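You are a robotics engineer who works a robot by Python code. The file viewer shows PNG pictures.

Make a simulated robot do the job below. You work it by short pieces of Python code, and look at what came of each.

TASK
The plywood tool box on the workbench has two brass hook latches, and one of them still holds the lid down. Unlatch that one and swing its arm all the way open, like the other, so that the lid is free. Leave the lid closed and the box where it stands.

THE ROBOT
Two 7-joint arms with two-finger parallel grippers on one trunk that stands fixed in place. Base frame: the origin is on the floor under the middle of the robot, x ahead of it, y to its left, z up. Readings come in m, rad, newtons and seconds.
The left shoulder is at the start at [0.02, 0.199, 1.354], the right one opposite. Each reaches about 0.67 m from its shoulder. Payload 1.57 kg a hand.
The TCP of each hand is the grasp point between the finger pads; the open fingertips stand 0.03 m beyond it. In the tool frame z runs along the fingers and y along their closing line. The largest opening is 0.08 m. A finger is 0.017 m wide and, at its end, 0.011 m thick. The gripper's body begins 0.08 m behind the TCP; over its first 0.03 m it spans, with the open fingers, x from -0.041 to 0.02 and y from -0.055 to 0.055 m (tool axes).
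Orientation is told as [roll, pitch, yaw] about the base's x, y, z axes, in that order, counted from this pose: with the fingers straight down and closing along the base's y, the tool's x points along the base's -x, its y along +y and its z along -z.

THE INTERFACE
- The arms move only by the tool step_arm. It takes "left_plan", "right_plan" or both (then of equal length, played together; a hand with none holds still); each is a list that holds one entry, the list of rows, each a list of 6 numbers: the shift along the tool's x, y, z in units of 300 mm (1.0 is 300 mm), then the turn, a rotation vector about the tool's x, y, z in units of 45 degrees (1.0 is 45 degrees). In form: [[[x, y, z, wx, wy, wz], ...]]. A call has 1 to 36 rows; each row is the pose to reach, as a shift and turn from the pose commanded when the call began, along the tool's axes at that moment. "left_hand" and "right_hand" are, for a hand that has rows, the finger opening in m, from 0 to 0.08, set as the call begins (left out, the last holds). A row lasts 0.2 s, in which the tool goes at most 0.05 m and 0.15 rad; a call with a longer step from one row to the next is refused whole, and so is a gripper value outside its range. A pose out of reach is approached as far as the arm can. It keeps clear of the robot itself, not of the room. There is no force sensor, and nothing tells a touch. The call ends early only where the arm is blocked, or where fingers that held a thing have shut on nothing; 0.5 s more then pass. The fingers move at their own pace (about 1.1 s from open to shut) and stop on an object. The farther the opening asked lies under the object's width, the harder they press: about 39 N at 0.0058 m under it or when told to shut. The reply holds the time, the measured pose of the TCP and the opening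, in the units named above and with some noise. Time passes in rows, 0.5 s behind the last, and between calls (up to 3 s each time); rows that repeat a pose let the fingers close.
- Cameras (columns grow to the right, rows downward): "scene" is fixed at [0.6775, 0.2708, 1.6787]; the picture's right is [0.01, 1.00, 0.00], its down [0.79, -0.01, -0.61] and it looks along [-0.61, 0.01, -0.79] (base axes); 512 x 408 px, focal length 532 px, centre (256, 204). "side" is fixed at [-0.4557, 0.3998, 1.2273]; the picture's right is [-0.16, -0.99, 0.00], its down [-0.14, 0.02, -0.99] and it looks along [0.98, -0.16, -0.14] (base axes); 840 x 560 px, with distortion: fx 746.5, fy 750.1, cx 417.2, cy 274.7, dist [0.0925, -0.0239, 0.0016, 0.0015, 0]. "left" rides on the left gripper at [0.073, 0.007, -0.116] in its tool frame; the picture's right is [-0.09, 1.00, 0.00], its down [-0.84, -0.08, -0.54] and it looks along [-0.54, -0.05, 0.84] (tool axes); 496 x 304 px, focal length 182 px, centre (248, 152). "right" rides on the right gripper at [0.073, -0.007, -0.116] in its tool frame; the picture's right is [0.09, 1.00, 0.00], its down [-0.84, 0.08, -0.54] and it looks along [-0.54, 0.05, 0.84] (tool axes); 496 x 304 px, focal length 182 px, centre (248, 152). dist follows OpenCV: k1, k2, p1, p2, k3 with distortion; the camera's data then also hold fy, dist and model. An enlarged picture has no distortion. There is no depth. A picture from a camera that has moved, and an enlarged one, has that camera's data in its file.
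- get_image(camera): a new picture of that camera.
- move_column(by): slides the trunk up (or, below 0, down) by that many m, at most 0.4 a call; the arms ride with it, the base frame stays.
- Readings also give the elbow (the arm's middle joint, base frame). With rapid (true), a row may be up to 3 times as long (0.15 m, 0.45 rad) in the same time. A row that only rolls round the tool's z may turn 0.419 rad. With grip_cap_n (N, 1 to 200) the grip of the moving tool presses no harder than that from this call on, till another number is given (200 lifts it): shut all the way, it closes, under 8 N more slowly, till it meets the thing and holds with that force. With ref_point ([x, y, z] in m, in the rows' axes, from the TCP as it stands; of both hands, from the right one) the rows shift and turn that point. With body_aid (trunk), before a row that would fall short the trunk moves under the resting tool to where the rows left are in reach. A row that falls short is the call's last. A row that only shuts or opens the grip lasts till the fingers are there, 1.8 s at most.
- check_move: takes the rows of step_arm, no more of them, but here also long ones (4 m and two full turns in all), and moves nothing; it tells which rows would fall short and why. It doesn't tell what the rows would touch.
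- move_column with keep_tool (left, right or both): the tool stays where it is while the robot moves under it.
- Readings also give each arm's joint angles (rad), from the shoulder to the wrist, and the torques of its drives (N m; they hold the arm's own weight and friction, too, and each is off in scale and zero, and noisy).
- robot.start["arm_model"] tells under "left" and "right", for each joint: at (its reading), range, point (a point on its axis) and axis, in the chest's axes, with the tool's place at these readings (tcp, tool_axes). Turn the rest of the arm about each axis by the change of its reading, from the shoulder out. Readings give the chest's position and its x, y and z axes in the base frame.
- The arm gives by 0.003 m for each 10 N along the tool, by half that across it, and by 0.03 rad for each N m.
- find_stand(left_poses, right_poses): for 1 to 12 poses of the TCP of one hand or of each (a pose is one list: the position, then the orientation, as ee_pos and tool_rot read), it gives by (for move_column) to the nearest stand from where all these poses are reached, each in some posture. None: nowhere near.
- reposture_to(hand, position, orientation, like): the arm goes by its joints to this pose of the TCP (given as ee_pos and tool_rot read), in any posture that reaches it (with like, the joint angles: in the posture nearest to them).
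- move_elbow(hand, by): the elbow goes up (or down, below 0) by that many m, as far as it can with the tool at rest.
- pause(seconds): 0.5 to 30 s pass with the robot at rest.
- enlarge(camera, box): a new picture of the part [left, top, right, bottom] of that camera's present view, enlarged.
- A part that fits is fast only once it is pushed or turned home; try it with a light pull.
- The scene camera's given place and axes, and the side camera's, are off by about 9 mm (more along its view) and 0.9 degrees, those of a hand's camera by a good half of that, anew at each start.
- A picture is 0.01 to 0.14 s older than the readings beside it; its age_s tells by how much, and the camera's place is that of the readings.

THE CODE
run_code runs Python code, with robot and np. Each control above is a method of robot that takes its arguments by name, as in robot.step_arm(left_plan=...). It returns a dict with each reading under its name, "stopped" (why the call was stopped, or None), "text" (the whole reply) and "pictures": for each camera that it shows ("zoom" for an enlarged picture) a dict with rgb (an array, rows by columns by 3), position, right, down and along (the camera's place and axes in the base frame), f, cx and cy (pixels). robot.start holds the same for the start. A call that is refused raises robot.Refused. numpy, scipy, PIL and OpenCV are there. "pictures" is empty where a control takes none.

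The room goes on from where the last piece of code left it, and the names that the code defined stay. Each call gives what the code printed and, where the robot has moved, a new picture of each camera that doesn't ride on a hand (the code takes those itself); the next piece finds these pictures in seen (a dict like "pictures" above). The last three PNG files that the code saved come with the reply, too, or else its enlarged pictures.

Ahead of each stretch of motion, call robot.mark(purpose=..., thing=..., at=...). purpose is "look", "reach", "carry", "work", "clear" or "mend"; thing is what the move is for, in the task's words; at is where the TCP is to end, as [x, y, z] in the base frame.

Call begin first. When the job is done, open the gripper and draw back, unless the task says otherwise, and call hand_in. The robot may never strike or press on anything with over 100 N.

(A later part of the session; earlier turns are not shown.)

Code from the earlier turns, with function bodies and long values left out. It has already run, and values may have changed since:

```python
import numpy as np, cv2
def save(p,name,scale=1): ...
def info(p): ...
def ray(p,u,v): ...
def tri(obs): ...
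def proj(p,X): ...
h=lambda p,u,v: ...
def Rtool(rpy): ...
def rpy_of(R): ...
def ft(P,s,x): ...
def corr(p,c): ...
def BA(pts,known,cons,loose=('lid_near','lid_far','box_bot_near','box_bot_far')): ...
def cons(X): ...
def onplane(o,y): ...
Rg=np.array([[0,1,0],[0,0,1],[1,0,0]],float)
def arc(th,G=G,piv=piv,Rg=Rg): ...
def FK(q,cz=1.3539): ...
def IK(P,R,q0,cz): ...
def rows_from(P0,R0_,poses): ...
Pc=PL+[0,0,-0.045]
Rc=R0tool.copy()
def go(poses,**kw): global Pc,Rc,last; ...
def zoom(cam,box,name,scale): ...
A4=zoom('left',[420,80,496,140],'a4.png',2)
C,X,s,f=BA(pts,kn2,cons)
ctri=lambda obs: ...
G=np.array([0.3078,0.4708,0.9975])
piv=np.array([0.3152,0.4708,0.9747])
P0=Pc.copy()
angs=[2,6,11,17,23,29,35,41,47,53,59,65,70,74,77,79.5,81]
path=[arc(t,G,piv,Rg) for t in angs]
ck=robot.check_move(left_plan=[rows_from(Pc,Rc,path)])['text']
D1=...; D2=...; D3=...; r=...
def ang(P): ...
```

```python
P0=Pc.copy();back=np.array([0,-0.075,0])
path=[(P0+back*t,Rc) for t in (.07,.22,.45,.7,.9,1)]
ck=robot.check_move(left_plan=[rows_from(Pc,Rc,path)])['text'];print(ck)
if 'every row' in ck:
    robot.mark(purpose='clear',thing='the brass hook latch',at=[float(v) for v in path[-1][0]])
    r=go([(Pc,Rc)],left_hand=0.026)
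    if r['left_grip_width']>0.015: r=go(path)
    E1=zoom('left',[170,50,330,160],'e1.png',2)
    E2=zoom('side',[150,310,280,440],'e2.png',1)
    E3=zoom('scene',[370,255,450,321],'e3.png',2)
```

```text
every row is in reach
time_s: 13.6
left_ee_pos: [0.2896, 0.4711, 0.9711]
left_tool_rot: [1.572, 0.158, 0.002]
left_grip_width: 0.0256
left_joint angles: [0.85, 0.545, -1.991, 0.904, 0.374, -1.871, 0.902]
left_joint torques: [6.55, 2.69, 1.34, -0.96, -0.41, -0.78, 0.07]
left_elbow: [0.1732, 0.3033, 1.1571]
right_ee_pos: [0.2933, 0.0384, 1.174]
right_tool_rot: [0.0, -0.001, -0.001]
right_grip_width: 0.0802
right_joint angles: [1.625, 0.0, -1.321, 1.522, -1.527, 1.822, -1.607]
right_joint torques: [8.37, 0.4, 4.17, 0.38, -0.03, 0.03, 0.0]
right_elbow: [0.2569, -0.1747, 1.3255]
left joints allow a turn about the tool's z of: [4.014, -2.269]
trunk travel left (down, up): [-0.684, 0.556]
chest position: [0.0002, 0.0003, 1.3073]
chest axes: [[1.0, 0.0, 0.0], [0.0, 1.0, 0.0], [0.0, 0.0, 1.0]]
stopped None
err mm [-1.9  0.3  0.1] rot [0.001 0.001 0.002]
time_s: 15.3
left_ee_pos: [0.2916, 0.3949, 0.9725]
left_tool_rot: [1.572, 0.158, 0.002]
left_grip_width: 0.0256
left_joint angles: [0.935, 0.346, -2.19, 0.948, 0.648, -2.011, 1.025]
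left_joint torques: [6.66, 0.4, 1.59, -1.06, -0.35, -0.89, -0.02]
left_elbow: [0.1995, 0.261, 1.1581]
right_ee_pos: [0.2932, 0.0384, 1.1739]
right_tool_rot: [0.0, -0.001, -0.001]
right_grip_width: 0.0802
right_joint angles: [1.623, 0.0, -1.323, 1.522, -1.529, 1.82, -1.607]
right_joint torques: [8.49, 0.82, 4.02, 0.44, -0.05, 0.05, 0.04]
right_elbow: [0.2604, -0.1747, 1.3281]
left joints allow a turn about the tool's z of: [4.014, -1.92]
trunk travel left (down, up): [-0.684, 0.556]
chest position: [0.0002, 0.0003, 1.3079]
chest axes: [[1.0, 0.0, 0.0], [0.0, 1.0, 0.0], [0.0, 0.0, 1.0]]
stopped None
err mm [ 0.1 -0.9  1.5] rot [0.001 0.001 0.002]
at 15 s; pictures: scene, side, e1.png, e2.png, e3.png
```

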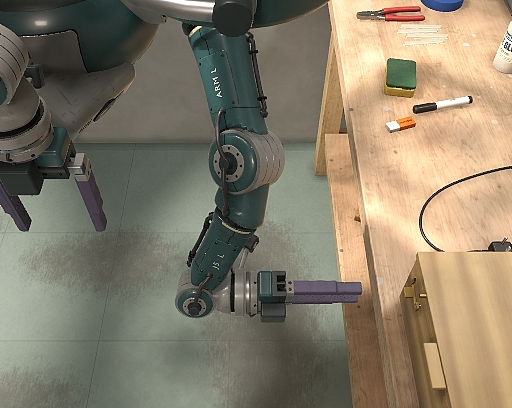

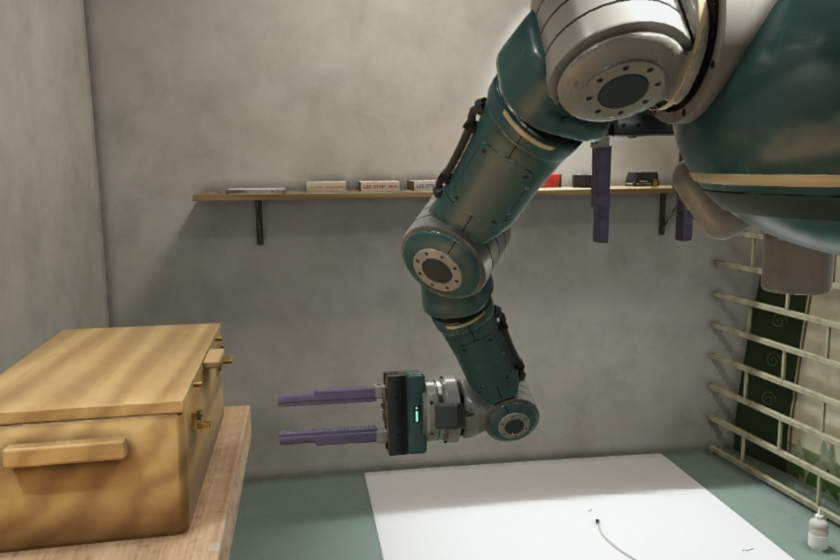

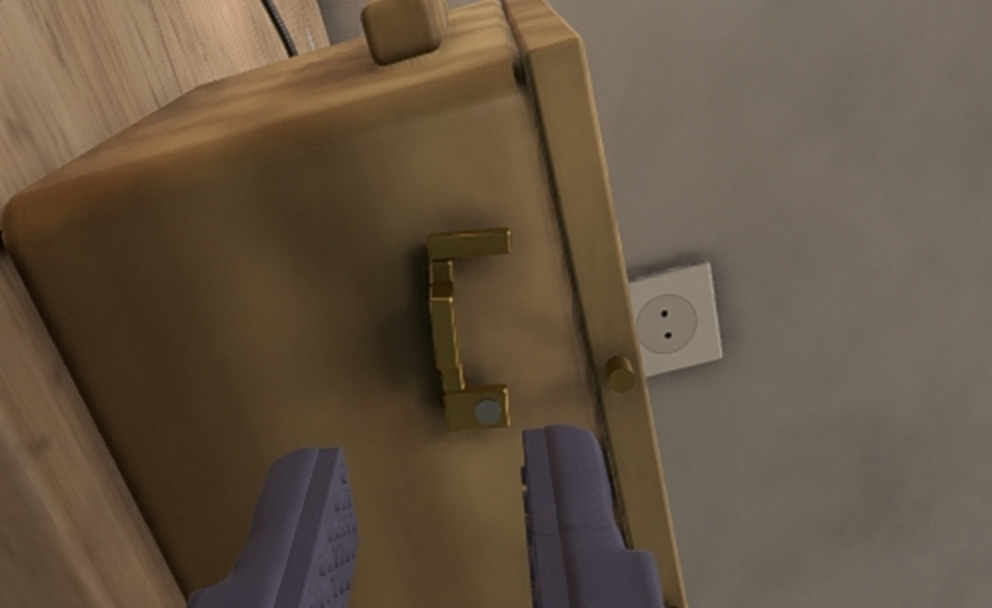

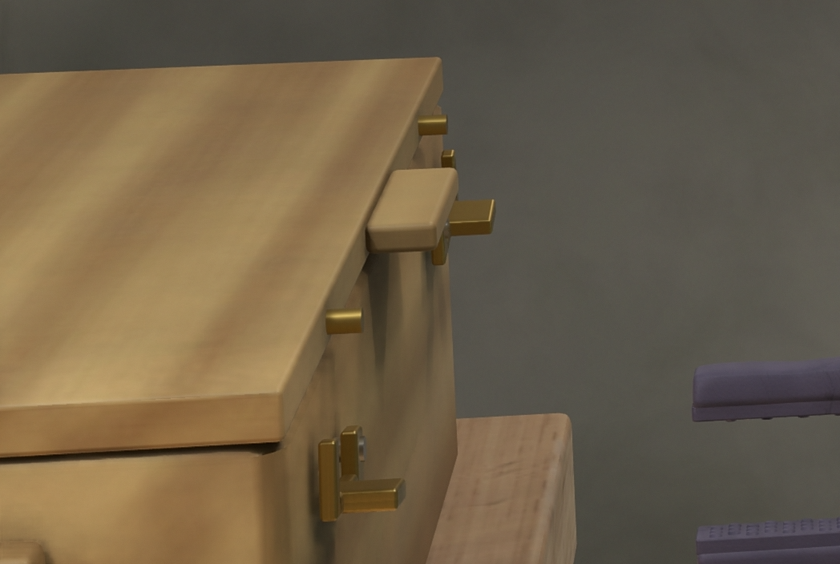

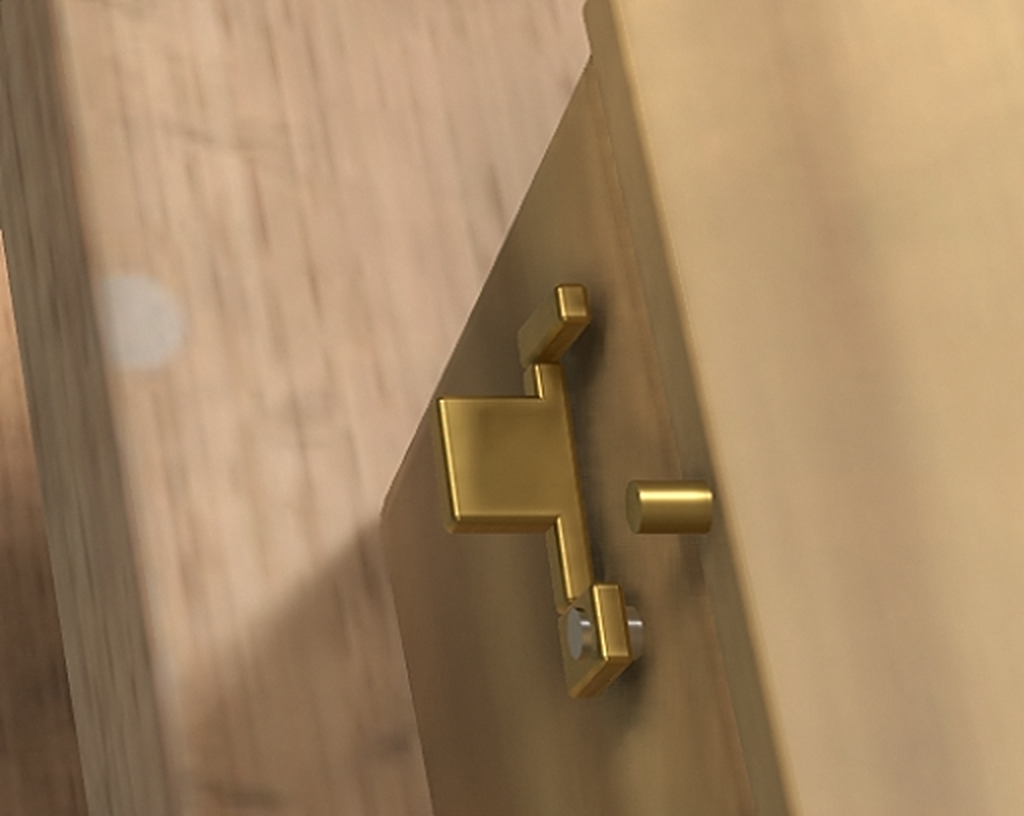

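Request:
hand_in()

```text
Handed in.
```

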